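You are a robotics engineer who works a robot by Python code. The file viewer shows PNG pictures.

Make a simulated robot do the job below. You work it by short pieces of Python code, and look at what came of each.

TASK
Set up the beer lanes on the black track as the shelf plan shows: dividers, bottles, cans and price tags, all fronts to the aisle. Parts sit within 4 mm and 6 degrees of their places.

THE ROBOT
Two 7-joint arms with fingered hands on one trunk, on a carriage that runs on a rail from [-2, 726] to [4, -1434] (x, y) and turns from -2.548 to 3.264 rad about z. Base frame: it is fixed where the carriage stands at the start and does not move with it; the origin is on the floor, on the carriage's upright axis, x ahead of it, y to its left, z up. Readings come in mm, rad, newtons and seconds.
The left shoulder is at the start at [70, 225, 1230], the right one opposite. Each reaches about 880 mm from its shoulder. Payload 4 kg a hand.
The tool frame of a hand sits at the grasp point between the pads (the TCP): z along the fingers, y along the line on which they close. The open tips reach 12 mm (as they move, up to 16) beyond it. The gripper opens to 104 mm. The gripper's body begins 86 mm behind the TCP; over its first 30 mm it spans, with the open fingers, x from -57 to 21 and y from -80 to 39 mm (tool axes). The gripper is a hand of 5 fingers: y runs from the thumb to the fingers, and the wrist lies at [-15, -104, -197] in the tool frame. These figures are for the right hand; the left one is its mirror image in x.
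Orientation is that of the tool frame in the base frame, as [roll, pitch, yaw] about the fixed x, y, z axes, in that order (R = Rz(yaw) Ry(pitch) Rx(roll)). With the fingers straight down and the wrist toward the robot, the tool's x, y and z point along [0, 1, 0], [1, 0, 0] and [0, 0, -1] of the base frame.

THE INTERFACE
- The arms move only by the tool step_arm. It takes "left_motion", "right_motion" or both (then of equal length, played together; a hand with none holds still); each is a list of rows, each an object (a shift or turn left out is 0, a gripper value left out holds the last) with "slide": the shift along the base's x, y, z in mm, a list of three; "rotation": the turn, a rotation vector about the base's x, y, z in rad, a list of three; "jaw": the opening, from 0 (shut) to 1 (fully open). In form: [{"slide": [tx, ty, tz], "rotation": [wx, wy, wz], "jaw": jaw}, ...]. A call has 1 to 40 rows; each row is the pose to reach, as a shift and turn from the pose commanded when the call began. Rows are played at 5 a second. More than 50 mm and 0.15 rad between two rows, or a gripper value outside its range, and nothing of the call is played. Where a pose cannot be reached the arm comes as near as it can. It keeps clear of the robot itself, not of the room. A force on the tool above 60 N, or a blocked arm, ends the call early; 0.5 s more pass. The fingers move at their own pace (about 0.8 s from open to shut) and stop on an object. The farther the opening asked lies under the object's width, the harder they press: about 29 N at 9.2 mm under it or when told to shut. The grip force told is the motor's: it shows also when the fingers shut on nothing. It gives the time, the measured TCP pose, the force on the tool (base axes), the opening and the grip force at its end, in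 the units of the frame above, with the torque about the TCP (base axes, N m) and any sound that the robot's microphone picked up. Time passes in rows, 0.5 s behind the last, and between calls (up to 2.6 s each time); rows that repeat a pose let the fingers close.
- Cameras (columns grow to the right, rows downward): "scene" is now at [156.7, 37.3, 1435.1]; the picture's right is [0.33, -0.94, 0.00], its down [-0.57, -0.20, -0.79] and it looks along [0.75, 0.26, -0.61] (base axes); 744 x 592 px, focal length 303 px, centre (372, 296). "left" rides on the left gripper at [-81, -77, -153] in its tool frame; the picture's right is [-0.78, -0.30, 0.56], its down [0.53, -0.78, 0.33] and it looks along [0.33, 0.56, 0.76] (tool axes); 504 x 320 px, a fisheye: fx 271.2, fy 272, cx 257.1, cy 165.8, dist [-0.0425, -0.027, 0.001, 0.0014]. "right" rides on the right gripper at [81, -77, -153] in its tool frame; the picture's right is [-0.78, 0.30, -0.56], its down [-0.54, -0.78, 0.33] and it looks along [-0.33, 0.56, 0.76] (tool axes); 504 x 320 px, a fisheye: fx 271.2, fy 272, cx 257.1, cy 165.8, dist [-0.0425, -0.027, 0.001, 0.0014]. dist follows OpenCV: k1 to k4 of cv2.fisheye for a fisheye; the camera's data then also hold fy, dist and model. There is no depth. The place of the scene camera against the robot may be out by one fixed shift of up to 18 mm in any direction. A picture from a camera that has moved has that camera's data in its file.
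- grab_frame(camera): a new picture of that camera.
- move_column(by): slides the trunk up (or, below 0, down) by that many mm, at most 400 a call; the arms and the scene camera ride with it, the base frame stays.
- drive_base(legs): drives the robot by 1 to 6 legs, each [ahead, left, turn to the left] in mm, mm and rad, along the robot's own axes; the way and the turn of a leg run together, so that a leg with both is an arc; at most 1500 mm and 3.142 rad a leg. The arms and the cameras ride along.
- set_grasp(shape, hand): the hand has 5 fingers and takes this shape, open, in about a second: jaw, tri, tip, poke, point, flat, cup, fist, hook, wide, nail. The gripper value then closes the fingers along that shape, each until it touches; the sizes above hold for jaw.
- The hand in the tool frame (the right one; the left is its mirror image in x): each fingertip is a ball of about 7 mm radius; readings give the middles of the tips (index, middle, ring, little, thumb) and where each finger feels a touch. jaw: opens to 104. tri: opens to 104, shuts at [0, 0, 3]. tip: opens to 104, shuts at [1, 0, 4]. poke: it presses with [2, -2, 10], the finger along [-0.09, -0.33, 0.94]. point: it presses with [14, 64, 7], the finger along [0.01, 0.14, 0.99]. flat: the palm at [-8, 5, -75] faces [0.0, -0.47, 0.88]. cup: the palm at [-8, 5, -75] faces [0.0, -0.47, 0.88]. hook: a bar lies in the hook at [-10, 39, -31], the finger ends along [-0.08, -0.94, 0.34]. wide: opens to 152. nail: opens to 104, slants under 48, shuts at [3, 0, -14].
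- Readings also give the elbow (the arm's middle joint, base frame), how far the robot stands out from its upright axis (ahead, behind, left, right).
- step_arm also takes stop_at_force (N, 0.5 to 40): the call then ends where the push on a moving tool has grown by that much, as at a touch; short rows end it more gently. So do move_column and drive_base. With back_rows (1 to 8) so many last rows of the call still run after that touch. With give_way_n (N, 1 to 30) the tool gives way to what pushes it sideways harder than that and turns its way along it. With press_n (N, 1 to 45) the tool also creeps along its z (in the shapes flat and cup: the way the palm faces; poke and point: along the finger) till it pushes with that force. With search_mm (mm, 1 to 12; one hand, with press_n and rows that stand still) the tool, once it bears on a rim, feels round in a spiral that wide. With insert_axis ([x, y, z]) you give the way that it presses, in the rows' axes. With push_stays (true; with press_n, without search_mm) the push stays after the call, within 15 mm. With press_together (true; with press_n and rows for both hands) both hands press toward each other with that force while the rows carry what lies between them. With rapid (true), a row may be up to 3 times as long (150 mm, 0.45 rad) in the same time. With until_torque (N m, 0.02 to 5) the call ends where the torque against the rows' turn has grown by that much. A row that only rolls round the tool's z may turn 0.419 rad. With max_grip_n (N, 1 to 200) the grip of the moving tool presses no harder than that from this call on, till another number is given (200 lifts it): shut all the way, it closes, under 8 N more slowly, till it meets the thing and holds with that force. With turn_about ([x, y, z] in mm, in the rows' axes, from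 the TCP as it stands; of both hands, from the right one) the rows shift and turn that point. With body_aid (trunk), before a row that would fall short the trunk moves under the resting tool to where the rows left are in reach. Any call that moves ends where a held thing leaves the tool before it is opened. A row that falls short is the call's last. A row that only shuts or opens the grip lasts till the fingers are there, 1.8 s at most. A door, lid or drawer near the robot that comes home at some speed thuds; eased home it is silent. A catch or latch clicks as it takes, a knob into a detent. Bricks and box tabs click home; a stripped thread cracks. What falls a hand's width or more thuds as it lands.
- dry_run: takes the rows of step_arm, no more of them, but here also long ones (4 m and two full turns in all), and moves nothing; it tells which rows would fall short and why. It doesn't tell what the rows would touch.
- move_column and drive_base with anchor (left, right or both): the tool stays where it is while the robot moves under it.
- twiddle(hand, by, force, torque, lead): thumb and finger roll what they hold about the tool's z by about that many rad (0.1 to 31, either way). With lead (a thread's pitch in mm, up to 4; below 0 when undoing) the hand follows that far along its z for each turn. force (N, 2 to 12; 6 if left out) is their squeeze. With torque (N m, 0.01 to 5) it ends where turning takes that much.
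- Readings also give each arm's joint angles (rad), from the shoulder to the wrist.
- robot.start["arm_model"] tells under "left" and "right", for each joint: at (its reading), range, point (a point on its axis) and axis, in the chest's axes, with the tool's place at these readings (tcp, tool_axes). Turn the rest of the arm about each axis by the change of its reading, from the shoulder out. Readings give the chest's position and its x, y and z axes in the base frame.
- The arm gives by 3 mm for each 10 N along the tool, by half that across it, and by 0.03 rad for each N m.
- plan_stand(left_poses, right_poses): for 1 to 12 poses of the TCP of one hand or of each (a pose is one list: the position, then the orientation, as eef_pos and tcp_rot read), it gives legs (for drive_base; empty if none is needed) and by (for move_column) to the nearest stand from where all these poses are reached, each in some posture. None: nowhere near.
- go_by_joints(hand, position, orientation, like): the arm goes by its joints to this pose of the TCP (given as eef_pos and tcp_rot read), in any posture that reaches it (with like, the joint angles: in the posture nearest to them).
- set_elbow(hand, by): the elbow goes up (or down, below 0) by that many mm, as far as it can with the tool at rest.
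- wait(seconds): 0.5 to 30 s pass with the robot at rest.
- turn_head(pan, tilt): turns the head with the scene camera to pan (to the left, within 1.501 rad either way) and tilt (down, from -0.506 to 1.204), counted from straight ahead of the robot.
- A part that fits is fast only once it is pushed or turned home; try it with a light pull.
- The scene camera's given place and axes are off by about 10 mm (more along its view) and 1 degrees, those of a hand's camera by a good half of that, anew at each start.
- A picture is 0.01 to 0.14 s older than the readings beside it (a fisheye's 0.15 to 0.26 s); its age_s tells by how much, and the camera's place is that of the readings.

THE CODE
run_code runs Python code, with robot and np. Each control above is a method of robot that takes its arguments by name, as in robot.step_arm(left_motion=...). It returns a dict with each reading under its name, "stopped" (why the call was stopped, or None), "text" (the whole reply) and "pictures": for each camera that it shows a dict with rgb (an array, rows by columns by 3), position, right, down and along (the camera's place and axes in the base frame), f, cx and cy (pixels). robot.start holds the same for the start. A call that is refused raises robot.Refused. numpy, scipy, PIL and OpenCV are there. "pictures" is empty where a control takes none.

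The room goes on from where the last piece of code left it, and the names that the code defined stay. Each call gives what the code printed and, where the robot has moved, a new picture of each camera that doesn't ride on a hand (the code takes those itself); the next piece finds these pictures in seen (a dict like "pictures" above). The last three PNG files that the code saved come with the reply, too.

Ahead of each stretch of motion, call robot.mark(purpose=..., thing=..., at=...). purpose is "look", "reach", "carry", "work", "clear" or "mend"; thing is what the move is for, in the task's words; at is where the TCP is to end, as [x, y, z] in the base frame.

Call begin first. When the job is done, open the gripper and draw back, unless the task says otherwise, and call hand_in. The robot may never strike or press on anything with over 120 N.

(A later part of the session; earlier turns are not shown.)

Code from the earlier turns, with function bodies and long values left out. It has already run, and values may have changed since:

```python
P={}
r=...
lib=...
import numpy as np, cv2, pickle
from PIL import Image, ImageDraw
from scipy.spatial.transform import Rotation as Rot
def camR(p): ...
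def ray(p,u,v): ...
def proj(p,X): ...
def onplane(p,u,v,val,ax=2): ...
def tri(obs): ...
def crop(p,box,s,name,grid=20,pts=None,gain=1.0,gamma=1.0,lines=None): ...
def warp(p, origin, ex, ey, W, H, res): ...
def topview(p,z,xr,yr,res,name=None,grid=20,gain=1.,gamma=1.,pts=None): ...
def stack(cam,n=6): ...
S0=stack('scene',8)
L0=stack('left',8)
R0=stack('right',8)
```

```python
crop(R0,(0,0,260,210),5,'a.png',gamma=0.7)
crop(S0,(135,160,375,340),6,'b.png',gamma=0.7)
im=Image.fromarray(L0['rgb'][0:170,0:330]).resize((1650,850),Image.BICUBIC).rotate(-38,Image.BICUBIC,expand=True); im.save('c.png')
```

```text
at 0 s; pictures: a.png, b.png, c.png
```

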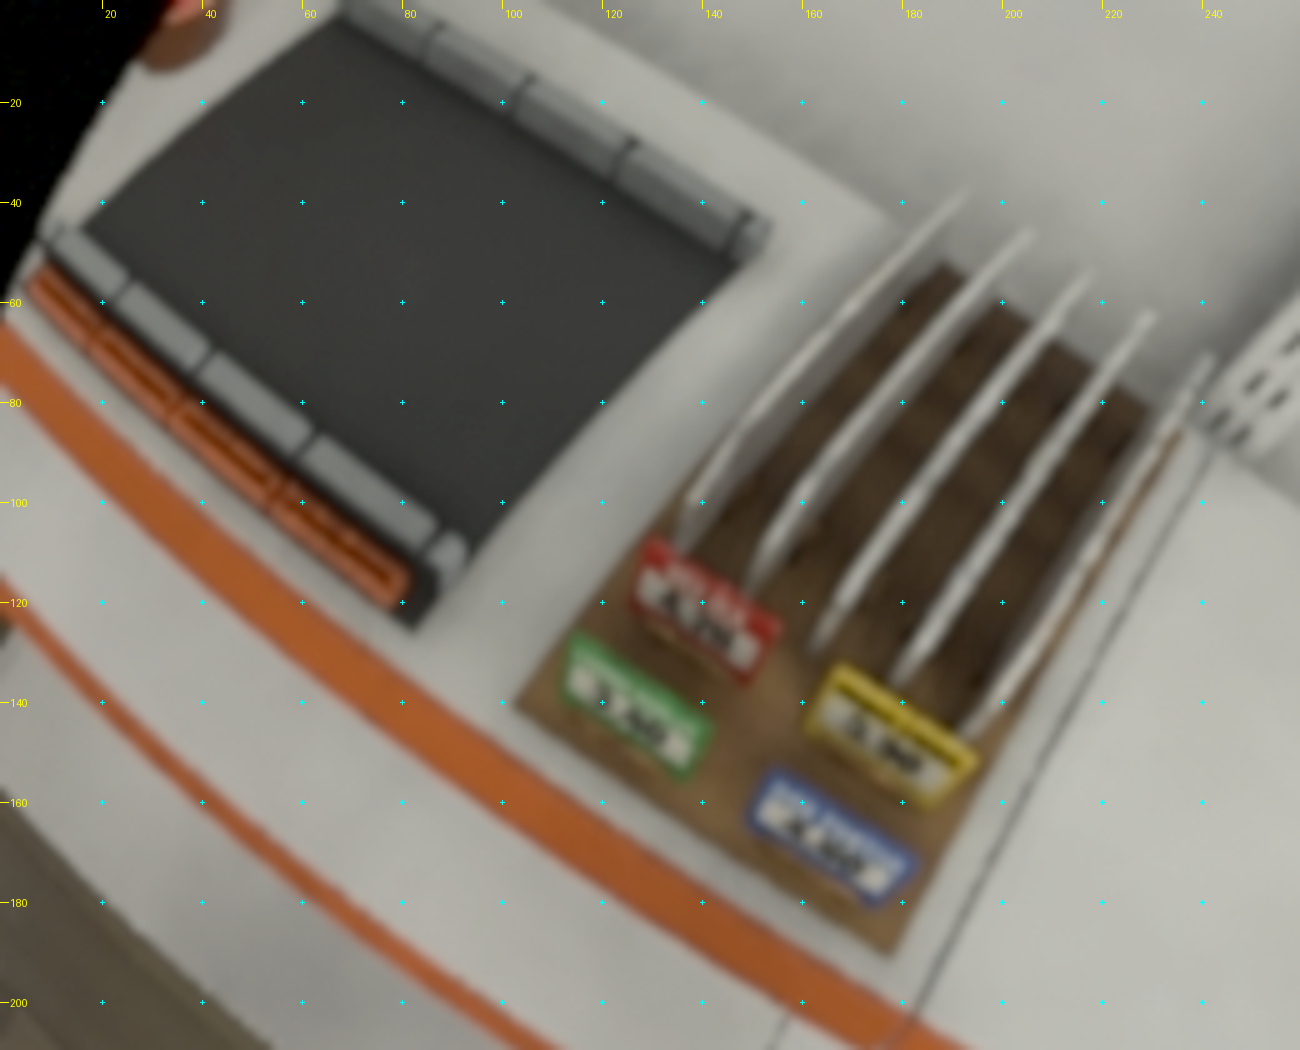

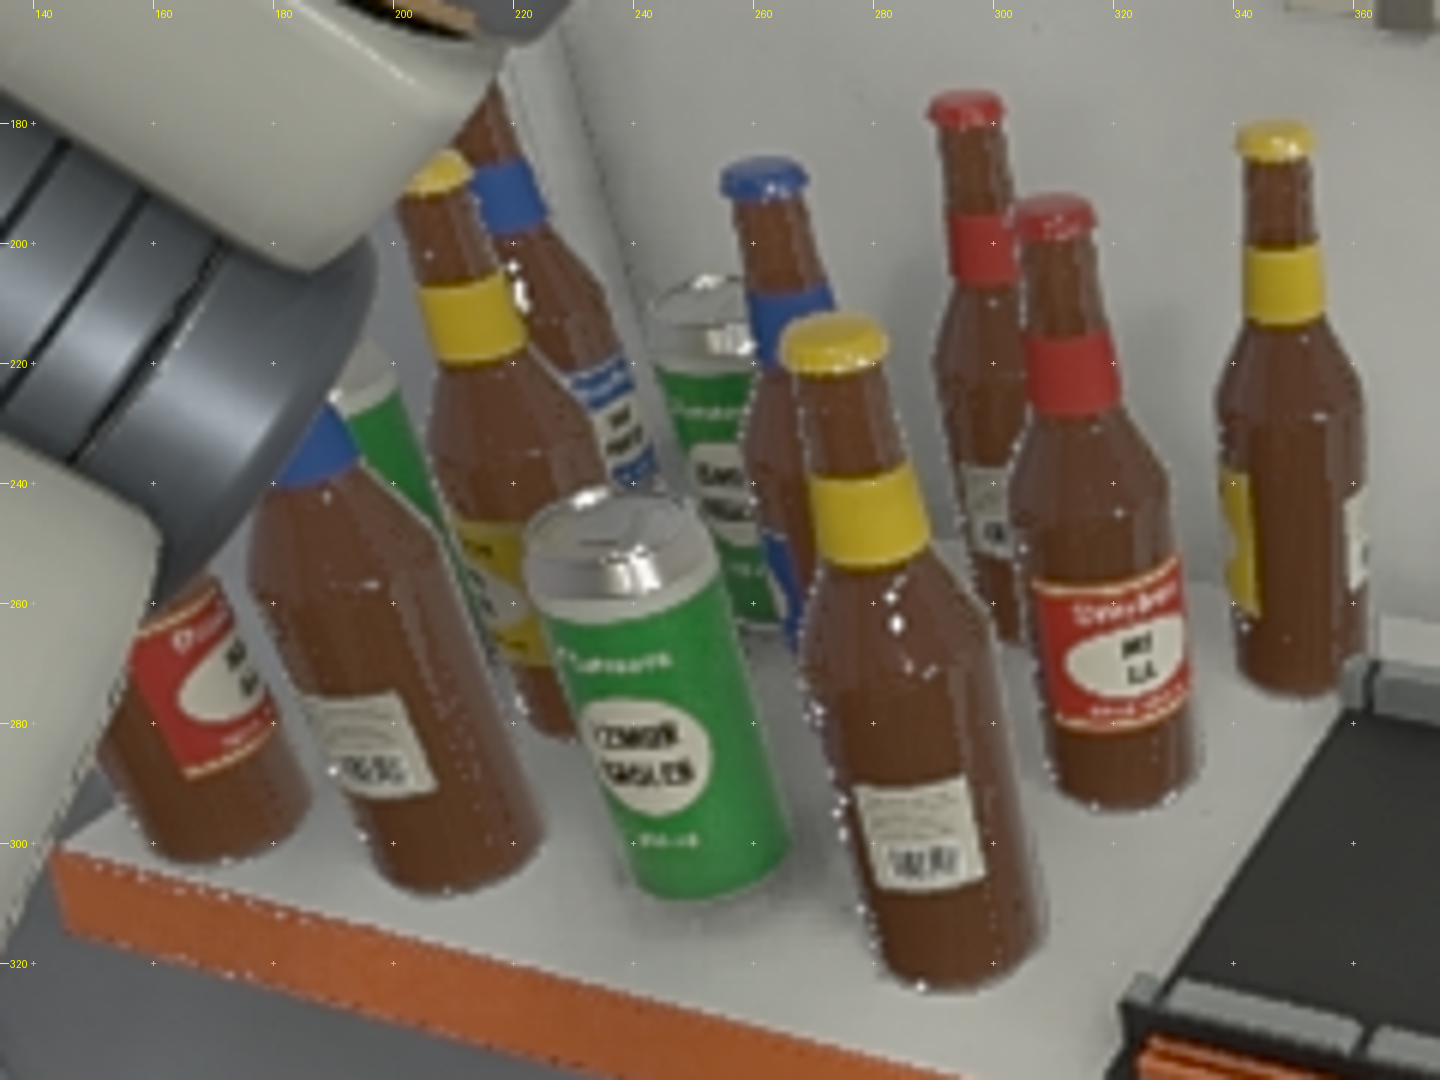

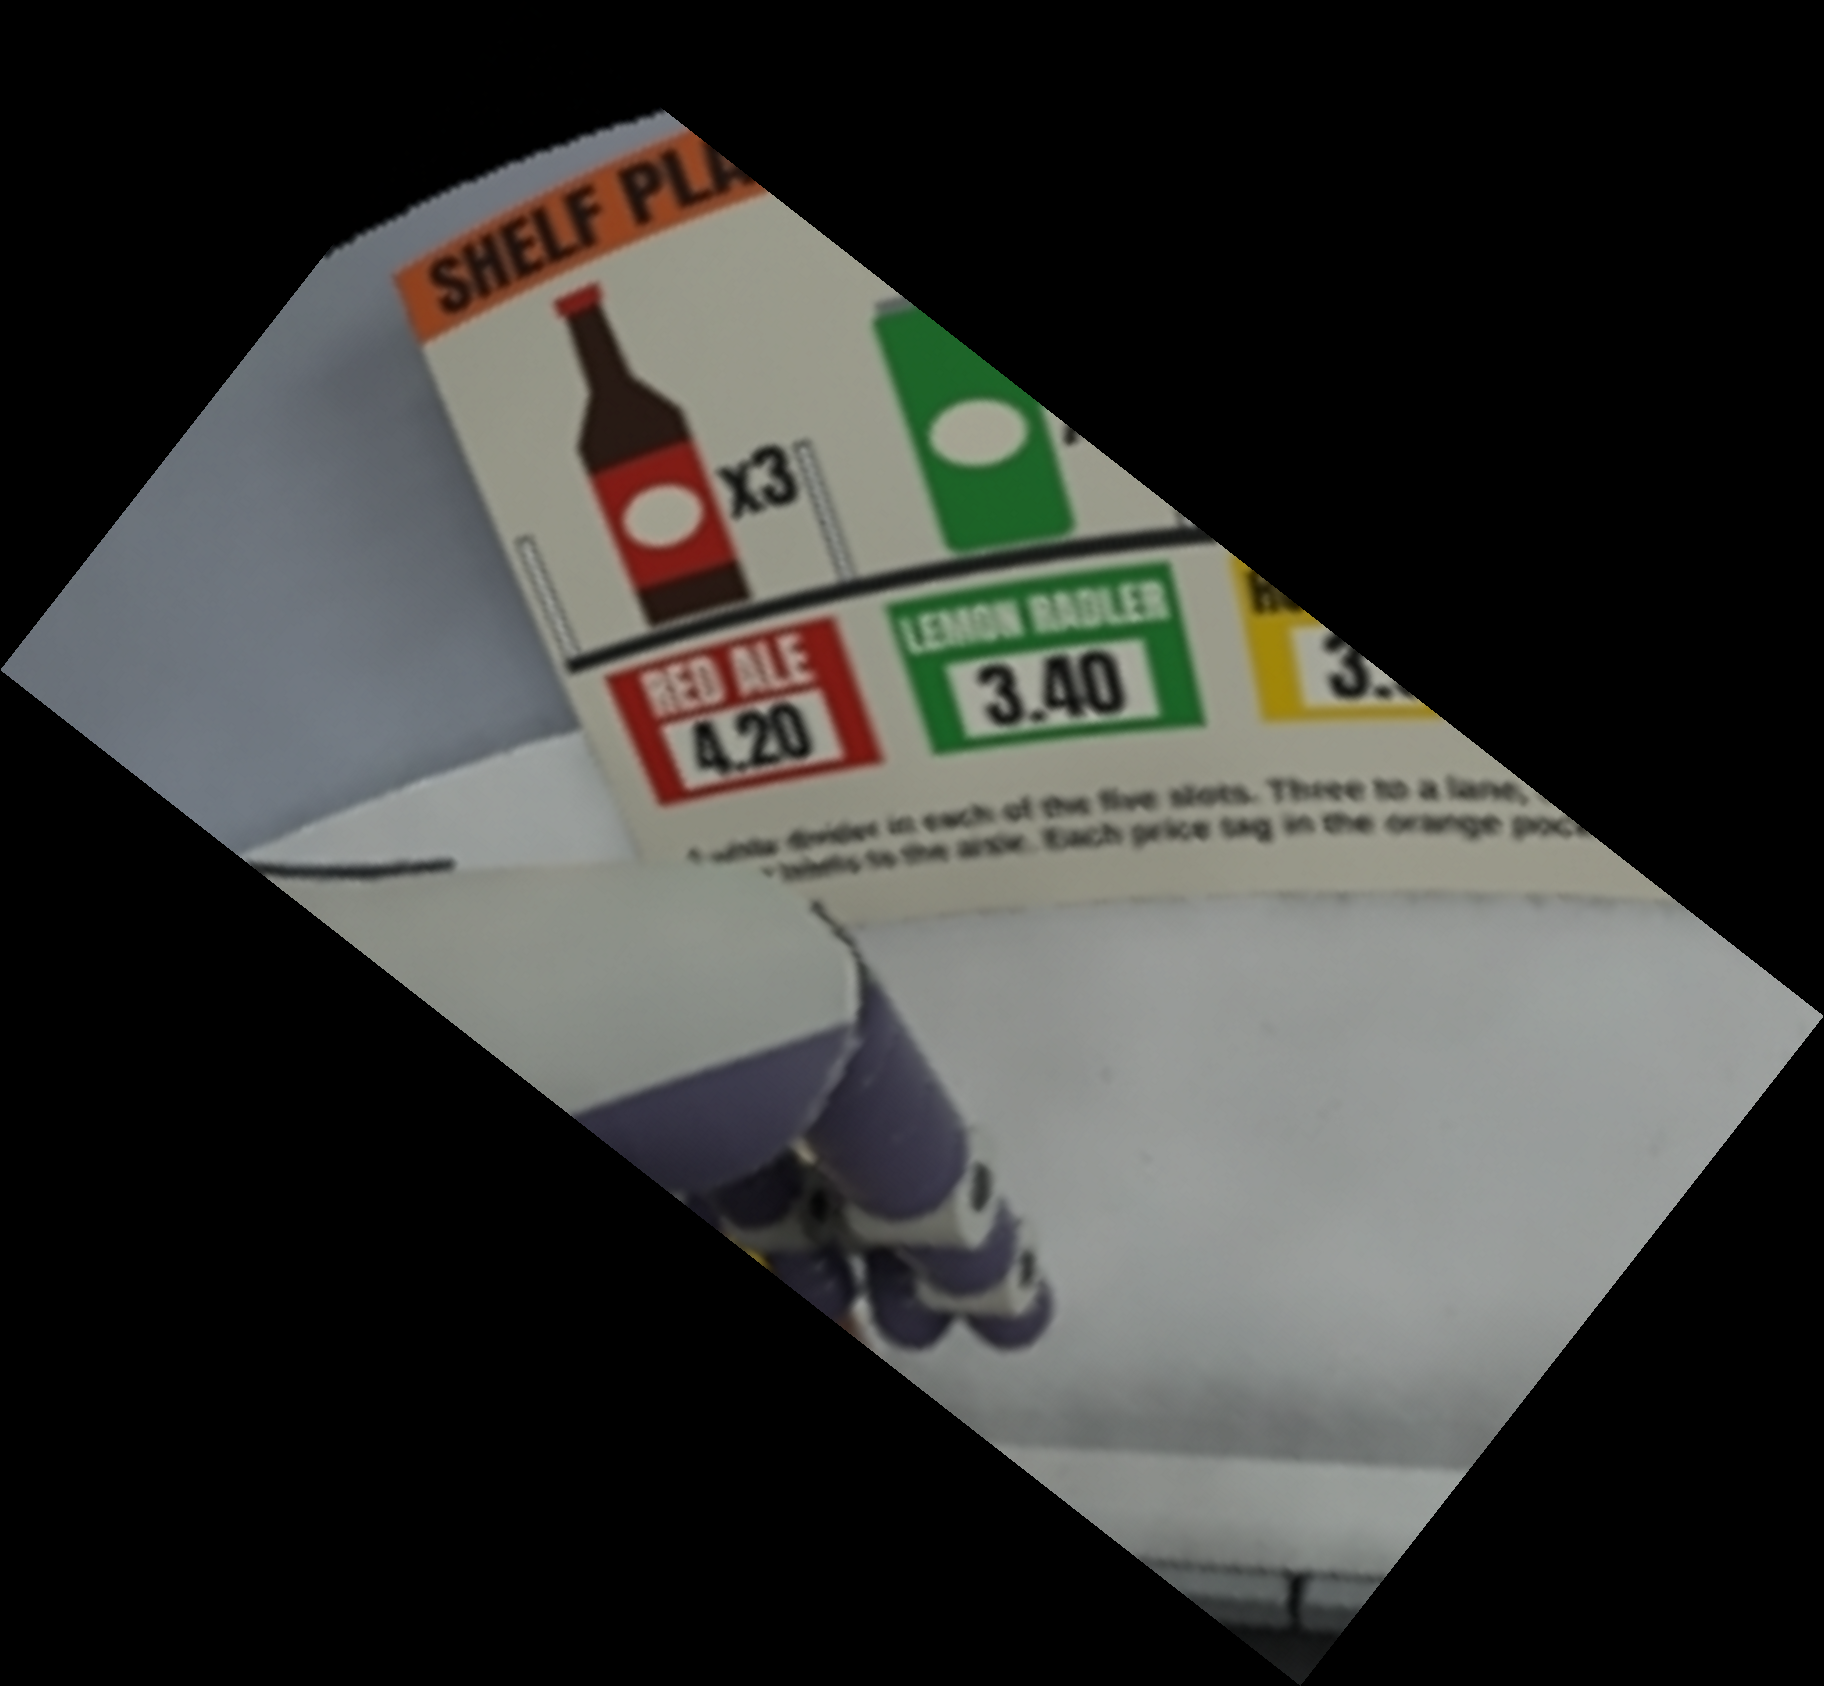

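```python
def cv(p,o,s): return lambda X,Y:(p,X/s-.5+o[0],Y/s-.5+o[1])
sa=cv(S0,(310,250),7); sb=cv(S0,(490,255),7); lc=cv(L0,(240,20),5); ra=cv(R0,(0,0),5)
F={
'trFR':[sa(1195,910),lc(1057,995),ra(415,632)],
'trFL':[sa(65,630),lc(287,1418)],
'bs0':[sa(370,200),lc(110,900)],
'bs1':[sa(565,240),lc(257,803),ra(422,55)],
'bs2':[sa(765,277),lc(403,707),ra(512,110)],
'bs3':[sa(975,316),lc(560,605),ra(613,180)],
'bs4':[sa(1198,355),lc(712,497),ra(730,250)],
'bt1':[sa(572,178),lc(232,765),ra(440,25)],
'bt2':[sa(775,213),lc(382,667),ra(532,77)],
'bt3':[sa(985,250),lc(535,562),ra(633,142)],
'bt4':[sa(1207,290),lc(685,456),ra(750,213)],
'fs1':[sa(368,578),lc(450,1275),ra(125,288)],
'fs2':[sa(620,637),lc(637,1175),ra(205,360)],
'fs3':[sa(885,700),lc(825,1063),ra(308,445)],
'fs4':[sa(1168,767),lc(1008,940),ra(432,538)],
'boFL':[sb(142,930),lc(1160,908),ra(512,708)],
'boFR':[sb(946,1132),ra(890,957)],
'boBL':[sb(120,228),lc(722,302)],
'd0tb':[sb(242,108),lc(755,210),ra(967,190)],
'd1tb':[sb(353,125),lc(815,171),ra(1030,230)],
'd2tb':[sb(467,143),lc(875,131),ra(1090,272)],
'd3tb':[sb(587,161),lc(928,96),ra(1152,313)],
'd4tb':[sb(702,180),lc(980,68),ra(1210,355)],
'd0tf':[sb(283,462),lc(1058,540)],
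'd1tf':[sb(422,487),lc(1122,485)],
'd2tf':[sb(566,512),lc(1182,437)],
'd3tf':[sb(716,540),lc(1235,395)],
'd0m':[sb(265,590),lc(1095,633)],
'd1m':[sb(406,617),lc(1158,580)],
'd2m':[sb(552,648),lc(1213,525)],
'd0b':[sb(207,688),lc(1085,685)],
'redTL':[sb(250,628),ra(648,535),lc(1120,695)],
'redTR':[sb(514,680),ra(782,622),lc(1232,600)],
'grTL':[sb(264,762),ra(573,632)],
'grTR':[sb(543,828),ra(715,725),lc(1300,712)],
'grBL':[sb(207,893),ra(558,690)],
'grBR':[sb(462,958),ra(688,780)],
'yeTL':[sb(625,705),ra(838,660)],
'yeTR':[sb(903,768),ra(978,755)],
'blTL':[sb(660,857),ra(770,768)],
'blTR':[sb(965,930),ra(920,863)],
'blBL':[sb(583,987),ra(745,820)],
'blBR':[sb(865,1057),ra(880,908)],
}
for k,o in F.items():
    X,e=tri(o); print(k,X,*e)
```

```text
trFR [ 515.32  -38.78 1012.6 ] [5.9 3.7] [-2.7 -2.3] [-3.9 -1.5]
trFL [ 509.62  263.67 1016.07] [2.2 1.2] [-2.5  1.1]
bs0 [ 728.57  257.49 1019.01] [1.8 0.9] [-2.2  1. ]
bs1 [ 744.82  188.05 1003.36] [2.9 2.2] [-2.9 -1.6] [-2.2 -0.2]
bs2 [ 744.78  116.7  1004.15] [3.2 2.4] [-2.8 -1.8] [-2.4 -0.5]
bs3 [ 741.96   43.97 1006.21] [4.1 3. ] [-3.1 -1.3] [-2.4 -1.4]
bs4 [ 739.73  -27.93 1011.44] [5.1 2.7] [-3.5 -0.7] [-2.6 -1.3]
bt1 [ 755.17  187.56 1020.11] [3.6 3.2] [-3.4 -0.9] [-1.7 -1.1]
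bt2 [ 753.08  115.11 1023.33] [3.9 3.2] [-3.5 -1.2] [-2.1 -1.2]
bt3 [ 751.19   44.16 1025.71] [4.4 3.4] [-3.4 -0.6] [-2.  -1.9]
bt4 [ 750.16  -26.45 1028.46] [5.1 3.1] [-3.4 -0.4] [-2.3 -1.9]
fs1 [ 540.25  182.24 1026.69] [4.5 3.9] [-3.  -3.2] [-3.3 -0.9]
fs2 [ 540.16  111.78 1028.06] [4.7 4. ] [-3.  -2.6] [-3.2 -1.5]
fs3 [ 539.9    41.96 1029.26] [5.3 4.2] [-3.  -2.5] [-3.5 -2. ]
fs4 [ 538.16  -27.77 1033.76] [6.5 3.9] [-3.4 -1.8] [-3.8 -1.9]
boFL [ 515.38  -86.06 1012.53] [6.6 3.8] [-2.6 -1.4] [-3.5 -2.1]
boFR [ 525.71 -248.77 1002.58] [3.3 3.5] [-0.6 -3.2]
boBL [ 785.27  -74.18 1035.87] [ 3.9 -0.3] [-2.6  2.9]
d0tb [ 785.34 -101.6  1078.18] [5.5 3.2] [-3.   0.2] [-1.8 -2.8]
d1tb [ 785.27 -133.2  1078.73] [5.8 3.3] [-2.9 -0.4] [-2.3 -2.8]
d2tb [ 782.47 -164.43 1081.25] [6.5 3.2] [-2.9 -0.1] [-2.4 -3. ]
d3tb [ 781.13 -195.41 1083.1 ] [6.6 3. ] [-2.7 -0.4] [-2.6 -2.8]
d4tb [ 776.85 -224.18 1085.95] [7.3 2.9] [-2.6 -0.8] [-3.2 -2.8]
d0tf [ 609.1   -95.92 1090.83] [ 4.6 -0.4] [-2.9  3.2]
d1tf [ 608.93 -126.19 1092.44] [ 4.8 -0.6] [-2.6  3.2]
d2tf [ 606.74 -155.35 1095.69] [ 4.9 -0.7] [-2.3  3.1]
d3tf [ 604.39 -184.13 1098.14] [ 4.6 -0.8] [-1.9  2.8]
d0m [ 585.73  -96.18 1069.15] [ 4.1 -0.2] [-2.6  2.7]
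d1m [ 584.92 -126.19 1071.34] [ 4.2 -0.3] [-2.3  2.6]
d2m [ 586.3  -157.56 1070.84] [ 4.4 -0.5] [-2.1  2.6]
d0b [ 582.84  -93.02 1036.21] [ 4.5 -0. ] [-2.8  2.9]
redTL [ 572.39  -97.89 1061.06] [6.3 3.6] [-3.4 -2.4] [-2.7 -1.3]
redTR [ 570.14 -152.73 1066.32] [6.9 3.3] [-3.8 -2.2] [-2.4 -1.6]
grTL [ 541.84  -97.47 1046.28] [2.4 4. ] [-0.2 -4.3]
grTR [ 527.62 -153.28 1064.29] [7.2 3.6] [-4.2 -2.2] [-2.2 -2. ]
grBL [541.52 -97.25 999.93] [1.8 3.1] [-0.2 -3.1]
grBR [ 542.62 -155.12  998.44] [2.4 3.5] [-0.4 -3.5]
yeTL [ 587.19 -178.18 1048.66] [2.4 3.4] [-0.2 -3.6]
yeTR [ 587.19 -235.85 1048.48] [3.1 3.6] [-0.4 -3.8]
blTL [ 540.2  -178.09 1048.64] [3.1 3.9] [-0.5 -4.1]
blTR [ 540.53 -235.92 1049.11] [3.5 3.8] [-0.6 -3.8]
blBL [ 541.05 -180.1  1000.85] [2.7 3.6] [-0.5 -3.6]
blBR [ 540.2  -237.08 1002.65] [3.5 3.8] [-0.7 -3.7]
at 0 s; pictures: none, as the robot has not moved
```

```python
lib2=r'''
from scipy.optimize import least_squares
AM=robot.start['arm_model']
def fk(q,side='left',full=False):
    m=AM[side]; R=np.eye(3); t=np.zeros(3); pts=[]; axs=[]
    for i in range(7):
        a=np.array(m['axis'][i],float); a/=np.linalg.norm(a); p=np.array(m['point'][i],float)
        pts.append(R@p+t); axs.append(R@a)
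        th=q[i]-m['at'][i]; K=np.array([[0,-a[2],a[1]],[a[2],0,-a[0]],[-a[1],a[0],0]])
        Ri=np.eye(3)+np.sin(th)*K+(1-np.cos(th))*K@K
        t=R@(p-Ri@p)+t; R=R@Ri
    pos=R@np.array(m['tcp'])+t; Rt=R@np.array(m['tool_axes']).T
    return (pos,Rt,np.array(pts),np.array(axs)) if full else (pos,Rt)
def ik(pos,R,q0,side='left',it=60,marg=0.03,center=0.05):
    rg=np.array(AM[side]['range']); lo=rg[:,0]+marg; hi=rg[:,1]-marg; q=np.clip(np.array(q0,float),lo,hi); mid=(lo+hi)/2; hw=(hi-lo)/2
    for k in range(it):
        p,Rt,pts,axs=fk(q,side,True)
        e=np.r_[(pos-p)/300,Rot.from_matrix(R@Rt.T).as_rotvec()]
        if k>it//3 and np.linalg.norm(e)<5e-4: break
        J=np.vstack([np.cross(axs,p-pts).T/300,axs.T]); w=np.ones(7)
        g=-center*((q-mid)/hw)**5*(3 if k<it*0.6 else 0)
        for _ in range(3):
            Jw=J*w; Ji=Jw.T@np.linalg.inv(Jw@Jw.T+1e-3*np.eye(6))
            dq=(Ji@e+(np.eye(7)-Ji@Jw)@g)*w
            bad=((q+dq<lo)&(q<=lo+1e-6))|((q+dq>hi)&(q>=hi-1e-6))
            if not (bad&(w>0)).any(): break
            w[bad]=0
        n=np.abs(dq).max()
        if n>0.3: dq*=0.3/n
        q=np.clip(q+dq,lo,hi)
    p,Rt=fk(q,side)
    return q,np.linalg.norm(pos-p),np.linalg.norm(Rot.from_matrix(R@Rt.T).as_rotvec())
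def Rz(a): return Rot.from_euler('z',a,degrees=True).as_matrix()
def Ry(a): return Rot.from_euler('y',a,degrees=True).as_matrix()
def Rx(a): return Rot.from_euler('x',a,degrees=True).as_matrix()
RD=np.array([[0,1,0],[1,0,0],[0,0,-1.]]).T
def ori(yaw,tilt=0,lean=0): return Rz(yaw)@RD@Ry(tilt)@Rx(lean)
def tochest(pos,R,st):
    yb,h,z=st; H=Rz(h); return H.T@(np.array(pos,float)-[0,yb,z]),H.T@R
def rpyR(r): return Rot.from_euler('xyz',r).as_matrix()
'''
open('lib2.py','w').write(lib2); exec(lib2)
q0=np.array(AM['left']['at'])
def yawrange(pos,st,tilt=0):
    q,e,er=ik(*tochest(pos,ori(-30,tilt),st),q0,it=120)
    if e>2 or er>0.02: return None
    out=[]
    for s in (-1,1):
        qq=q; last=-30
        for y in range(-30+s*10,s*300,s*10):
            qq,e,er=ik(*tochest(pos,ori(y,tilt),st),qq,it=30)
            if e>2 or er>0.02: break
            last=y
        out.append(last)
    return out
import time; t=time.time()
for st in [(0,0,1230),(150,0,1400),(100,-30,1300),(100,-30,1400),(150,-45,1400),(200,-60,1400)]:
    print(st)
    for pos in [(560,320,1220),(740,320,1220),(560,570,1220),(740,570,1220),(580,7,1220),(707,7,1220),(707,220,1220),(707,220,1320),(690,-220,1070),(645,256,1070)]:
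        print('   ',pos,yawrange(pos,st))
print(time.time()-t)
```

```text
(0, 0, 1230)
    (560, 320, 1220) [-130, 120]
    (740, 320, 1220) [-40, 70]
    (560, 570, 1220) [-60, 130]
    (740, 570, 1220) None
    (580, 7, 1220) [-140, 100]
    (707, 7, 1220) [-70, 50]
    (707, 220, 1220) [-70, 90]
    (707, 220, 1320) [-50, 70]
    (690, -220, 1070) None
    (645, 256, 1070) [-130, 140]
(150, 0, 1400)
    (560, 320, 1220) [-210, 130]
    (740, 320, 1220) [-70, 80]
    (560, 570, 1220) [-170, 160]
    (740, 570, 1220) [-40, 90]
    (580, 7, 1220) [-130, 50]
    (707, 7, 1220) [-60, 10]
    (707, 220, 1220) [-90, 80]
    (707, 220, 1320) [-80, 70]
    (690, -220, 1070) None
    (645, 256, 1070) [-120, 110]
(100, -30, 1300)
    (560, 320, 1220) [-150, 140]
    (740, 320, 1220) [-120, 110]
    (560, 570, 1220) [-140, 190]
    (740, 570, 1220) [-50, 120]
    (580, 7, 1220) [-220, 110]
    (707, 7, 1220) [-130, 90]
    (707, 220, 1220) [-140, 110]
    (707, 220, 1320) [-120, 90]
    (690, -220, 1070) [-90, 20]
    (645, 256, 1070) [-210, 120]
(100, -30, 1400)
    (560, 320, 1220) [-220, 110]
    (740, 320, 1220) [-130, 140]
    (560, 570, 1220) [-160, 190]
    (740, 570, 1220) [-50, 130]
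    (580, 7, 1220) [-240, 100]
    (707, 7, 1220) [-140, 100]
    (707, 220, 1220) [-190, 140]
    (707, 220, 1320) [-140, 110]
    (690, -220, 1070) [-80, 20]
    (645, 256, 1070) [-210, 110]
(150, -45, 1400)
    (560, 320, 1220) [-230, 140]
    (740, 320, 1220) [-160, 130]
    (560, 570, 1220) [-170, 190]
    (740, 570, 1220) [-70, 150]
    (580, 7, 1220) [-250, 90]
    (707, 7, 1220) [-170, 120]
    (707, 220, 1220) [-200, 120]
    (707, 220, 1320) [-150, 70]
    (690, -220, 1070) [-100, 30]
    (645, 256, 1070) [-220, 100]
(200, -60, 1400)
    (560, 320, 1220) None
    (740, 320, 1220) [-190, 160]
    (560, 570, 1220) None
    (740, 570, 1220) [-80, 160]
    (580, 7, 1220) [-260, 70]
    (707, 7, 1220) [-200, 110]
    (707, 220, 1220) [-160, 150]
    (707, 220, 1320) [-200, 150]
    (690, -220, 1070) [-110, 40]
    (645, 256, 1070) [-290, 100]
25.882562398910522
at 0 s; pictures: none, as the robot has not moved
```

```python
st=robot.start
def tips(r,side='left'):
    return np.array(r[side+'_eef_pos'])+np.array(r[side+'_fingertips'])@rpyR(r[side+'_tcp_rot']).T
crop(S0,(345,90,445,210),9,'a.png',grid=10,pts=tips(st),gamma=0.6)
crop(L0,(150,100,330,320),6,'b.png',grid=10,pts=tips(st),gamma=0.6)
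crop(R0,(190,100,370,320),6,'c.png',grid=10,pts=tips(st,'right'),gamma=0.6)
for p,s in((L0,'left'),(R0,'right')):
    Rt=rpyR(st[s+'_tcp_rot']); print(Rt.T@(p['position']-st[s+'_eef_pos'])); print(Rt.T@camR(p))
```

```text
[ -81.11  -78.89 -153.55]
[[-0.78  0.54  0.33]
 [-0.3  -0.78  0.56]
 [ 0.56  0.33  0.76]]
[  80.87  -76.95 -154.28]
[[-0.78 -0.54 -0.34]
 [ 0.3  -0.78  0.56]
 [-0.56  0.33  0.76]]
at 0 s; pictures: a.png, b.png, c.png
```

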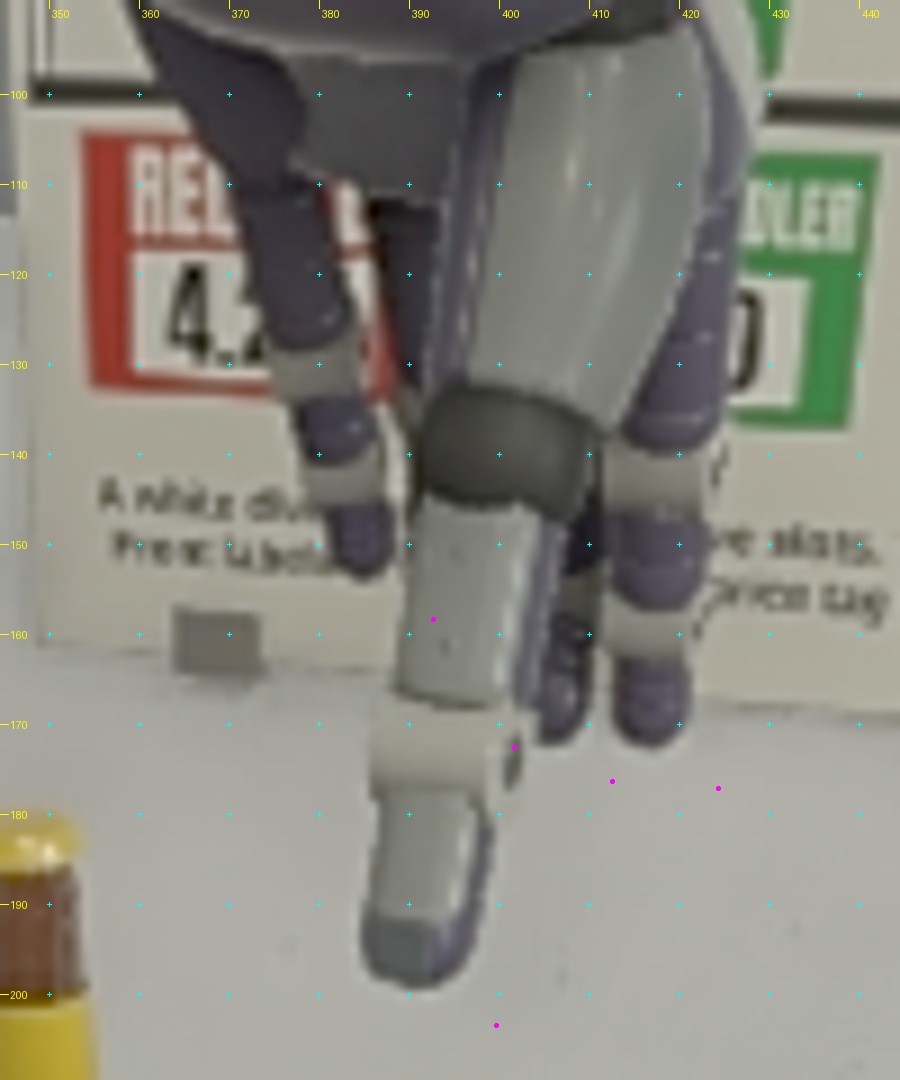

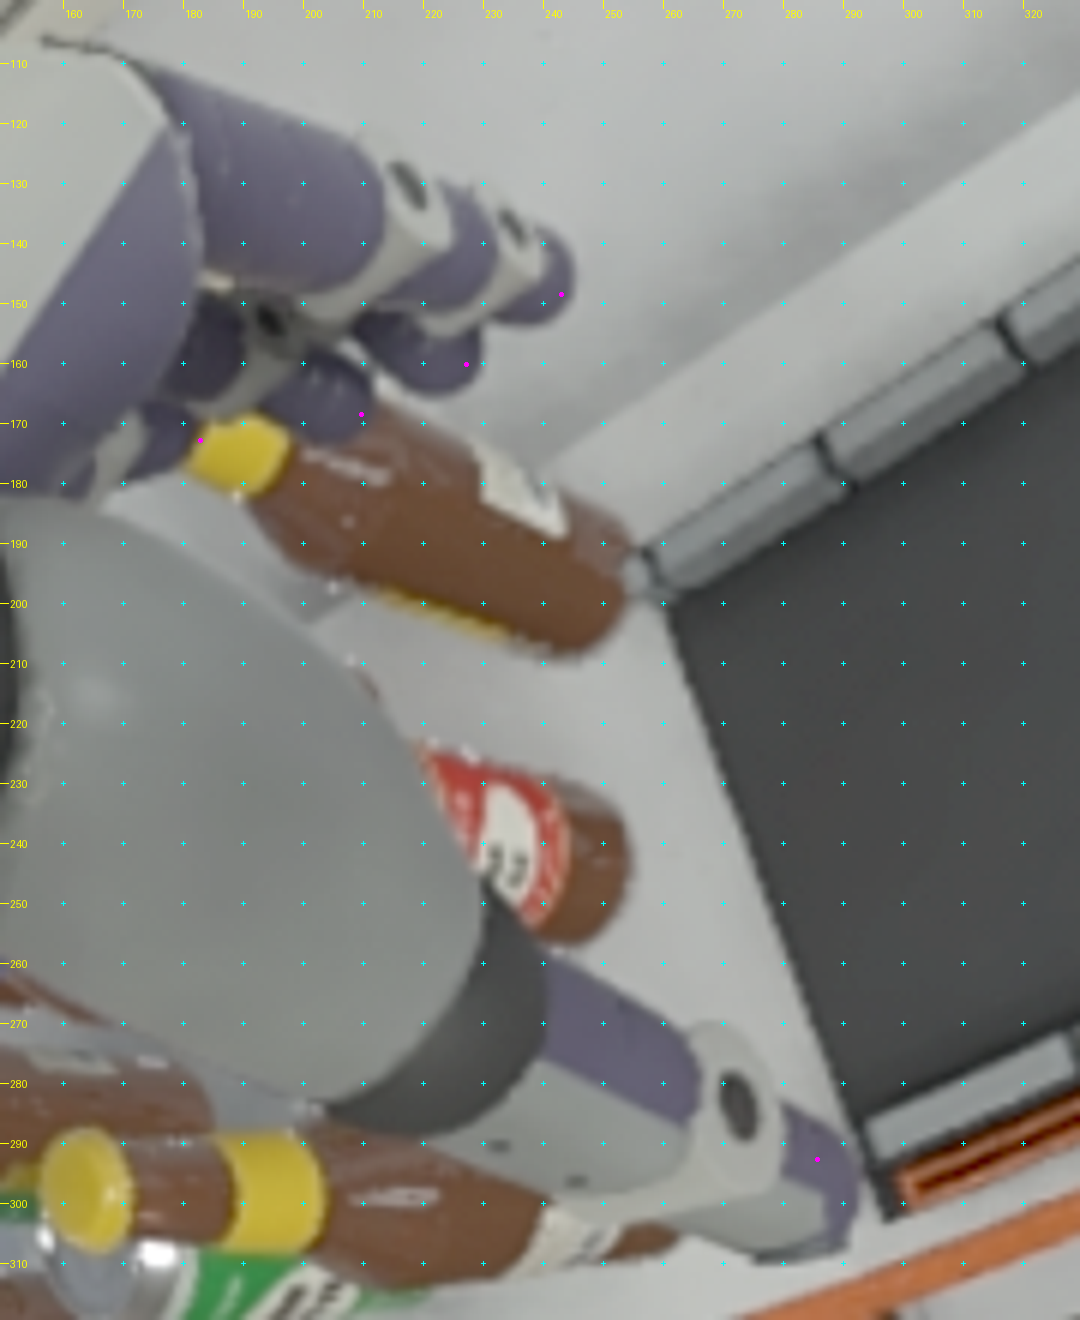

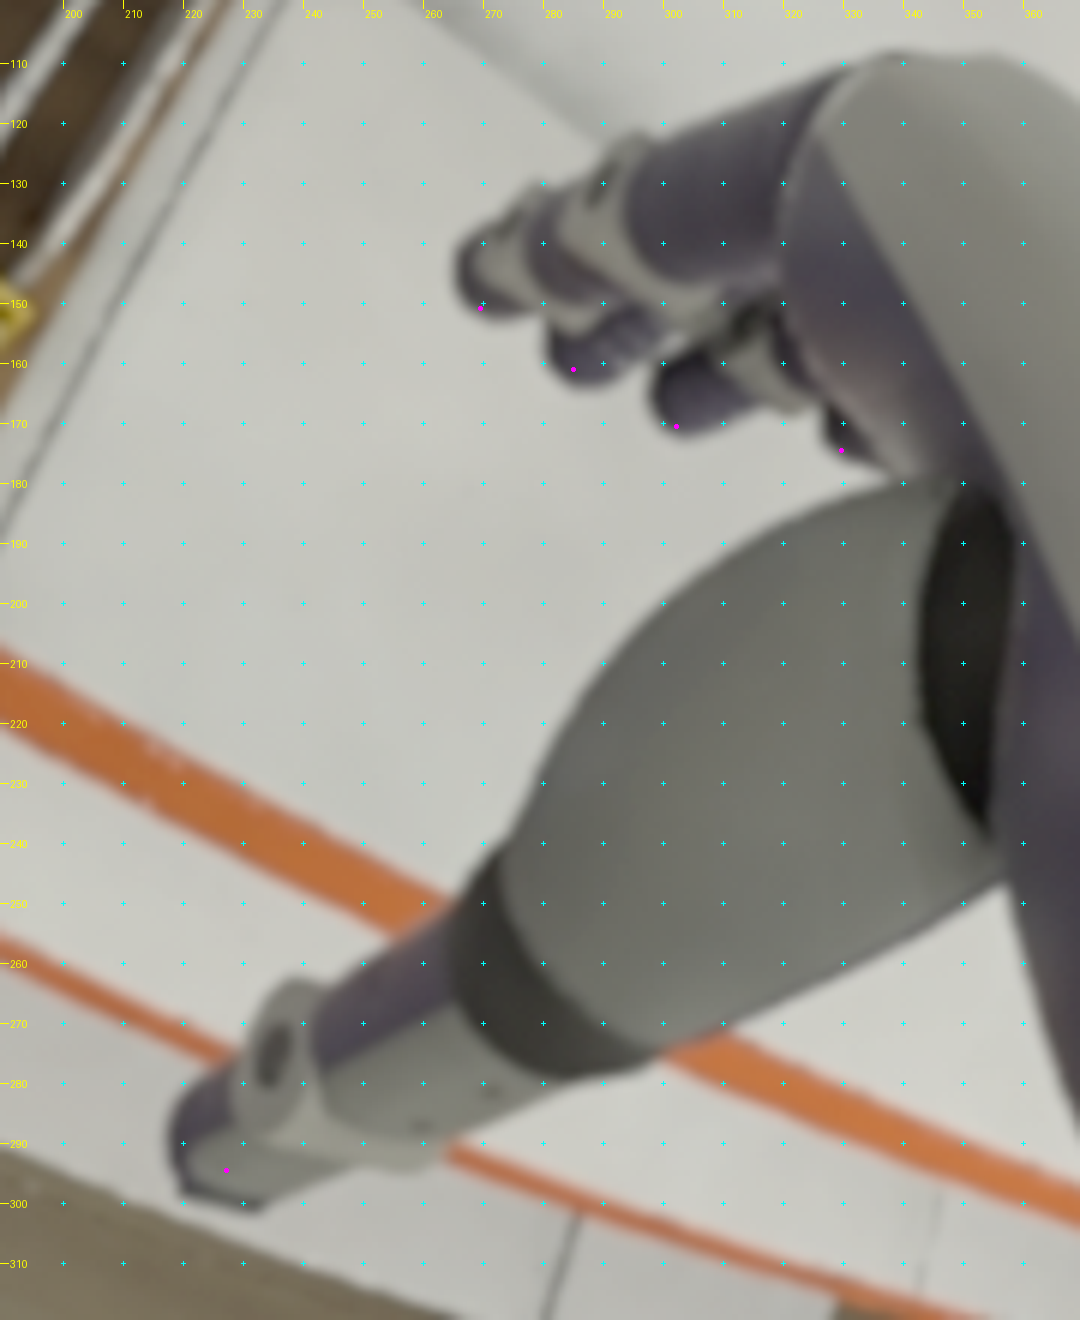

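```python
lib3=r'''
def corr(p,d,dv=None,stand=None):
    R=camR(p); pos=np.array(p['position'],float)+R@d[3:6]; R=R@Rot.from_rotvec(np.radians(d[:3])).as_matrix()
    if dv is not None:
        pos=pos+dv[3:6]; R=Rot.from_rotvec(np.radians(dv[:3])).as_matrix()@R
    if stand is not None:
        H=Rz(stand[2]); pos=H@pos+[stand[0],stand[1],0]; R=H@R
    q=dict(p); q['position']=pos; q['right'],q['down'],q['along']=R.T; return q
'''
exec(lib3); open('lib3.py','w').write(lib3)
tl=tips(st); tr=tips(st,'right')
TIP=[(S0,tl[4],391.5,193),(S0,tl[0],417,168),(S0,tl[1],406,168),(S0,tl[3],385,150),
(L0,tl[0],237,145.5),(L0,tl[1],222,157.5),(L0,tl[2],204,166),(L0,tl[4],281,298),
(R0,tr[0],273,145),(R0,tr[1],288,156.5),(R0,tr[2],305,164.5),(R0,tr[4],228,290.5)]
keys=list(F); X0=np.array([tri(F[k])[0] for k in keys]); idx={id(S0):0,id(L0):1,id(R0):2}
groupsZ=[['trFR','trFL','boFL','boFR','boBL'],['bs0','bs1','bs2','bs3','bs4'],['bt1','bt2','bt3','bt4'],['fs1','fs2','fs3','fs4'],['d0tb','d1tb','d2tb','d3tb','d4tb','d0tf','d1tf','d2tf','d3tf'],['redTL','redTR','grTL','grTR','yeTL','yeTR','blTL','blTR']]
def res(x):
    C=[corr(p,x[6*i:6*i+6]) for i,p in enumerate((S0,L0,R0))]; X=dict(zip(keys,x[18:].reshape(-1,3))); r=[]
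    for k in keys:
        for p,u,v in F[k]: r+=list((proj(C[idx[id(p)]],X[k])-[u,v])/0.7)
    for p,T,u,v in TIP: r+=list((proj(C[idx[id(p)]],T)-[u,v])/2.5)
    r+=list(x[0:6]/[1,1,1,12,12,14])+list(x[6:12]/[.6,.6,.6,4,4,6])+list(x[12:18]/[.6,.6,.6,4,4,6])
    for g in groupsZ:
        z=np.array([X[k][2] for k in g]); r+=list((z-z.mean())/1.0)
    return np.array(r)
sol=least_squares(res,np.r_[np.zeros(18),X0.ravel()],loss='soft_l1')
print(sol.x[:18].reshape(3,6),sol.cost)
XX=dict(zip(keys,sol.x[18:].reshape(-1,3)))
for k in keys: print(k,XX[k])
CAL={'scene':sol.x[:6],'left':sol.x[6:12],'right':sol.x[12:18]}
```

```text
[[-0.31  0.06  0.66  8.44 10.24 -1.83]
 [-0.19 -0.04 -0.15  3.4   1.26 11.55]
 [-0.31 -0.81 -0.17  0.84  2.7  -1.55]] 24.07937301290906
trFR [513.95 -39.93 998.77]
trFL [512.99 263.54 998.56]
bs0 [ 735.46  257.56 1000.06]
bs1 [737.06 184.05 999.96]
bs2 [737.94 114.31 999.88]
bs3 [736.71  42.45 999.75]
bs4 [738.46 -29.26 999.91]
bt1 [ 746.16  182.68 1018.24]
bt2 [ 746.57  112.48 1018.3 ]
bt3 [ 746.86   42.59 1018.21]
bt4 [ 748.16  -27.8  1018.12]
fs1 [ 536.42  180.45 1021.26]
fs2 [ 536.96  110.59 1021.07]
fs3 [ 537.16   41.19 1020.88]
fs4 [ 537.    -28.86 1021.12]
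boFL [514.01 -87.89 998.41]
boFR [ 513.75 -250.82  998.81]
boBL [810.27 -85.99 998.67]
d0tb [ 787.74 -104.14 1064.01]
d1tb [ 788.09 -136.18 1063.91]
d2tb [ 787.79 -168.55 1064.01]
d3tb [ 788.23 -200.92 1064.09]
d4tb [ 786.72 -231.46 1064.24]
d0tf [ 619.8  -106.78 1063.61]
d1tf [ 620.45 -139.04 1063.65]
d2tf [ 619.95 -171.04 1063.91]
d3tf [ 618.83 -202.69 1064.18]
d0m [ 596.06 -107.54 1039.1 ]
d1m [ 595.67 -139.49 1040.31]
d2m [ 597.69 -172.97 1038.59]
d0b [ 593.1  -103.97 1004.65]
redTL [ 571.97 -100.23 1047.65]
redTR [ 572.12 -156.97 1048.22]
grTL [ 527.04 -100.85 1048.18]
grTR [ 527.76 -157.32 1047.86]
grBL [ 524.95 -100.36 1004.93]
grBR [ 527.26 -156.96 1000.93]
yeTL [ 572.44 -180.51 1048.15]
yeTR [ 572.37 -236.99 1047.81]
blTL [ 526.67 -180.19 1048.04]
blTR [ 527.2  -237.23 1047.74]
blBL [ 526.37 -181.63 1002.05]
blBR [ 527.13 -238.39 1000.78]
at 0 s; pictures: none, as the robot has not moved
```

```python
S0c=corr(S0,CAL['scene']); L0c=corr(L0,CAL['left']); R0c=corr(R0,CAL['right'])
sc=cv(S0c,(135,160),6); lb=cv(L0c,(150,100),6)
print(tri([sc(835,335),lb(80,1190)]))
for n,(X,Y) in dict(yF=(835,335),rM=(1055,210),yB=(1277,137),rB=(966,104),bM=(764,172),yM=(437,168)).items():
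    print(n,onplane(*sc(X,Y),1225))
for n,(X,Y) in dict(yF=(955,990),rM=(1125,810),yB=(1295,697),can=(695,900),bF=(450,893),rF=(215,863)).items():
    print(n,'base near edge',onplane(*sc(X,Y),997))
for stn in [(80,-42,1370),(60,-35,1340),(100,-45,1350),(40,-40,1370)]:
    print(stn)
    for pos in [(560,320,1215),(750,320,1215),(560,600,1215),(750,600,1215),(580,7,1215),(707,7,1215),(707,220,1300),(703,-233,1050),(640,253,1050)]:
        print('   ',pos,yawrange(pos,stn))
```

```text
(array([ 557.29,  339.84, 1224.66]), [array([0.5, 0.5]), array([-0.8,  0.2])])
yF [ 558.31  341.42 1225.  ]
rM [ 667.36  330.42 1225.  ]
yB [ 758.02  290.47 1225.  ]
rB [ 759.74  416.63 1225.  ]
bM [ 671.02  443.29 1225.  ]
yM [ 640.75  554.24 1225.  ]
yF base near edge [536.31 333.49 997.  ]
rM base near edge [647.61 323.23 997.  ]
yB base near edge [741.62 289.77 997.  ]
can base near edge [548.77 449.59 997.  ]
bF base near edge [523.6  538.75 997.  ]
rF base near edge [509.89 636.74 997.  ]
(80, -42, 1370)
    (560, 320, 1215) [-210, 160]
    (750, 320, 1215) [-130, 120]
    (560, 600, 1215) [-130, 210]
    (750, 600, 1215) [-30, 120]
    (580, 7, 1215) [-250, 90]
    (707, 7, 1215) [-180, 120]
    (707, 220, 1300) [-140, 60]
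    (703, -233, 1050) [-110, 40]
    (640, 253, 1050) [-210, 110]
(60, -35, 1340)
    (560, 320, 1215) [-210, 150]
    (750, 320, 1215) [-110, 120]
    (560, 600, 1215) [-100, 200]
    (750, 600, 1215) None
    (580, 7, 1215) [-240, 100]
    (707, 7, 1215) [-160, 110]
    (707, 220, 1300) [-130, 90]
    (703, -233, 1050) [-100, 40]
    (640, 253, 1050) [-210, 110]
(100, -45, 1350)
    (560, 320, 1215) [-210, 150]
    (750, 320, 1215) [-130, 160]
    (560, 600, 1215) [-130, 210]
    (750, 600, 1215) [-30, 120]
    (580, 7, 1215) [-250, 90]
    (707, 7, 1215) [-180, 120]
    (707, 220, 1300) [-140, 40]
    (703, -233, 1050) [-110, 40]
    (640, 253, 1050) [-220, 110]
(40, -40, 1370)
    (560, 320, 1215) [-200, 170]
    (750, 320, 1215) [-120, 130]
    (560, 600, 1215) [-90, 200]
    (750, 600, 1215) None
    (580, 7, 1215) [-240, 90]
    (707, 7, 1215) [-180, 130]
    (707, 220, 1300) [-130, 60]
    (703, -233, 1050) [-120, 50]
    (640, 253, 1050) [-210, 120]
at 0 s; pictures: none, as the robot has not moved
```

```python
qr0=np.array(AM['right']['at'])
for stn in [(80,0,1230),(80,20,1230),(80,20,1330),(80,25,1370),(100,15,1300)]:
    print(stn)
    q=qr0
    for pos in [(669,-105,1120),(669,-233,1058),(605,-29,1058),(605,253,1058),(605,253,1130)]:
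        q,e,er=ik(*tochest(pos,ori(90),stn),q,'right',it=100)
        pts=fk(q,'right',True)[2]
        print('   ',pos,q,round(e,1),round(er,3),'elbow',Rz(stn[1])@pts[3]+[0,stn[0],stn[2]])
def pose6(pos,R): return list(map(float,pos))+list(map(float,Rot.from_matrix(R).as_euler('xyz')))
r=robot.plan_stand(right_poses=[pose6(p,ori(90)) for p in [(669,-105,1120),(669,-233,1058),(605,-29,1058),(605,253,1058),(605,253,1130)]])
print(r['text'])
```

```text
(80, 0, 1230)
    (669, -105, 1120) [ 2.27  0.59 -2.54  1.88 -1.81  0.14 -2.97] 106.5 0.606 elbow [ 301.17 -324.84 1403.79]
    (669, -233, 1058) [ 2.1   0.82 -2.54  1.81 -2.11  0.12 -2.97] 120.1 0.68 elbow [ 286.16 -385.64 1336.55]
    (605, -29, 1058) [ 2.22  0.48 -2.54  1.94 -1.74  0.09 -2.97] 77.6 0.435 elbow [ 323.71 -292.12 1403.13]
    (605, 253, 1058) [ 2.08  0.38 -2.14  1.46 -1.45  0.52 -2.97] 226.9 0.758 elbow [ 356.2  -255.24 1378.06]
    (605, 253, 1130) [ 1.75  0.45 -1.54  1.41 -1.64  0.94 -2.97] 193.6 0.761 elbow [ 379.57 -275.15 1286.71]
(80, 20, 1230)
    (669, -105, 1120) [ 1.08  1.09 -0.47  1.93 -1.44  1.68 -2.97] 170.4 0.596 elbow [ 389.37 -333.87 1167.48]
    (669, -233, 1058) [ 0.46  0.87  0.25  1.75 -1.6   1.98 -2.97] 169.7 1.031 elbow [ 337.99 -316.58 1045.22]
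    (605, -29, 1058) [ 0.3   0.69  0.19  1.77 -1.65  1.97 -2.97] 137.4 1.097 elbow [ 308.64 -281.86  989.05]
    (605, 253, 1058) [ 1.99  0.67 -2.06  1.66 -1.54  0.63 -2.97] 80.3 0.447 elbow [ 451.3  -206.29 1334.93]
    (605, 253, 1130) [ 1.69  0.77 -1.46  1.64 -1.64  1.05 -2.97] 91.0 0.506 elbow [ 459.44 -228.52 1262.11]
(80, 20, 1330)
    (669, -105, 1120) [ 2.16  1.12 -2.54  1.98 -2.01  0.43 -2.97] 107.7 0.523 elbow [ 378.45 -341.43 1405.47]
    (669, -233, 1058) [ 1.34  0.8  -2.54  0.06 -2.83 -1.76 -2.01] 46.7 0.207 elbow [ 443.43 -249.86 1257.23]
    (605, -29, 1058) [ 1.35  0.47 -2.54  0.06 -2.83 -1.71 -1.75] 115.3 0.336 elbow [ 471.46 -140.1  1247.19]
    (605, 253, 1058) [ 1.4  -0.02 -2.54  0.06 -2.83 -1.33 -1.44] 79.7 0.322 elbow [ 448.07   23.49 1255.15]
    (605, 253, 1130) [ 1.52 -0.02 -2.54  0.06 -2.83 -1.44 -1.34] 81.5 0.351 elbow [ 454.32   26.   1297.16]
(80, 25, 1370)
    (669, -105, 1120) [ 2.07  1.25 -2.54  1.96 -2.12  0.41 -2.97] 109.3 0.502 elbow [ 394.53 -336.27 1411.92]
    (669, -233, 1058) [ 1.25  0.89 -2.54  0.06 -2.83 -1.73 -2.06] 46.6 0.148 elbow [ 454.29 -238.99 1282.91]
    (605, -29, 1058) [ 1.27  0.56 -2.54  0.06 -2.83 -1.68 -1.8 ] 119.0 0.315 elbow [ 480.78 -131.36 1266.22]
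    (605, 253, 1058) [ 1.33  0.07 -2.54  0.06 -2.83 -1.3  -1.48] 88.0 0.303 elbow [ 458.59   33.28 1271.68]
    (605, 253, 1130) [ 1.45  0.07 -2.54  0.06 -2.83 -1.42 -1.39] 93.6 0.347 elbow [ 467.97   35.34 1311.53]
(100, 15, 1300)
    (669, -105, 1120) [ 2.21  1.02 -2.54  1.97 -1.96  0.4  -2.97] 111.5 0.56 elbow [ 354.84 -331.15 1398.78]
    (669, -233, 1058) [ 1.4   0.74 -2.54  0.06 -2.83 -1.78 -1.99] 38.3 0.246 elbow [ 427.21 -246.29 1240.51]
    (605, -29, 1058) [ 1.42  0.41 -2.54  0.06 -2.83 -1.75 -1.73] 106.8 0.344 elbow [ 457.81 -138.86 1235.07]
    (605, 253, 1058) [ 1.45 -0.08 -2.54  0.06 -2.83 -1.38 -1.42] 73.8 0.33 elbow [ 437.96   24.93 1243.79]
    (605, 253, 1130) [ 1.58 -0.09 -2.54  0.06 -2.83 -1.48 -1.31] 73.2 0.344 elbow [ 441.61   27.74 1287.21]
legs: [[0.0, 0.0, 0.524]]
by: 0.0
at 0 s; pictures: scene
```

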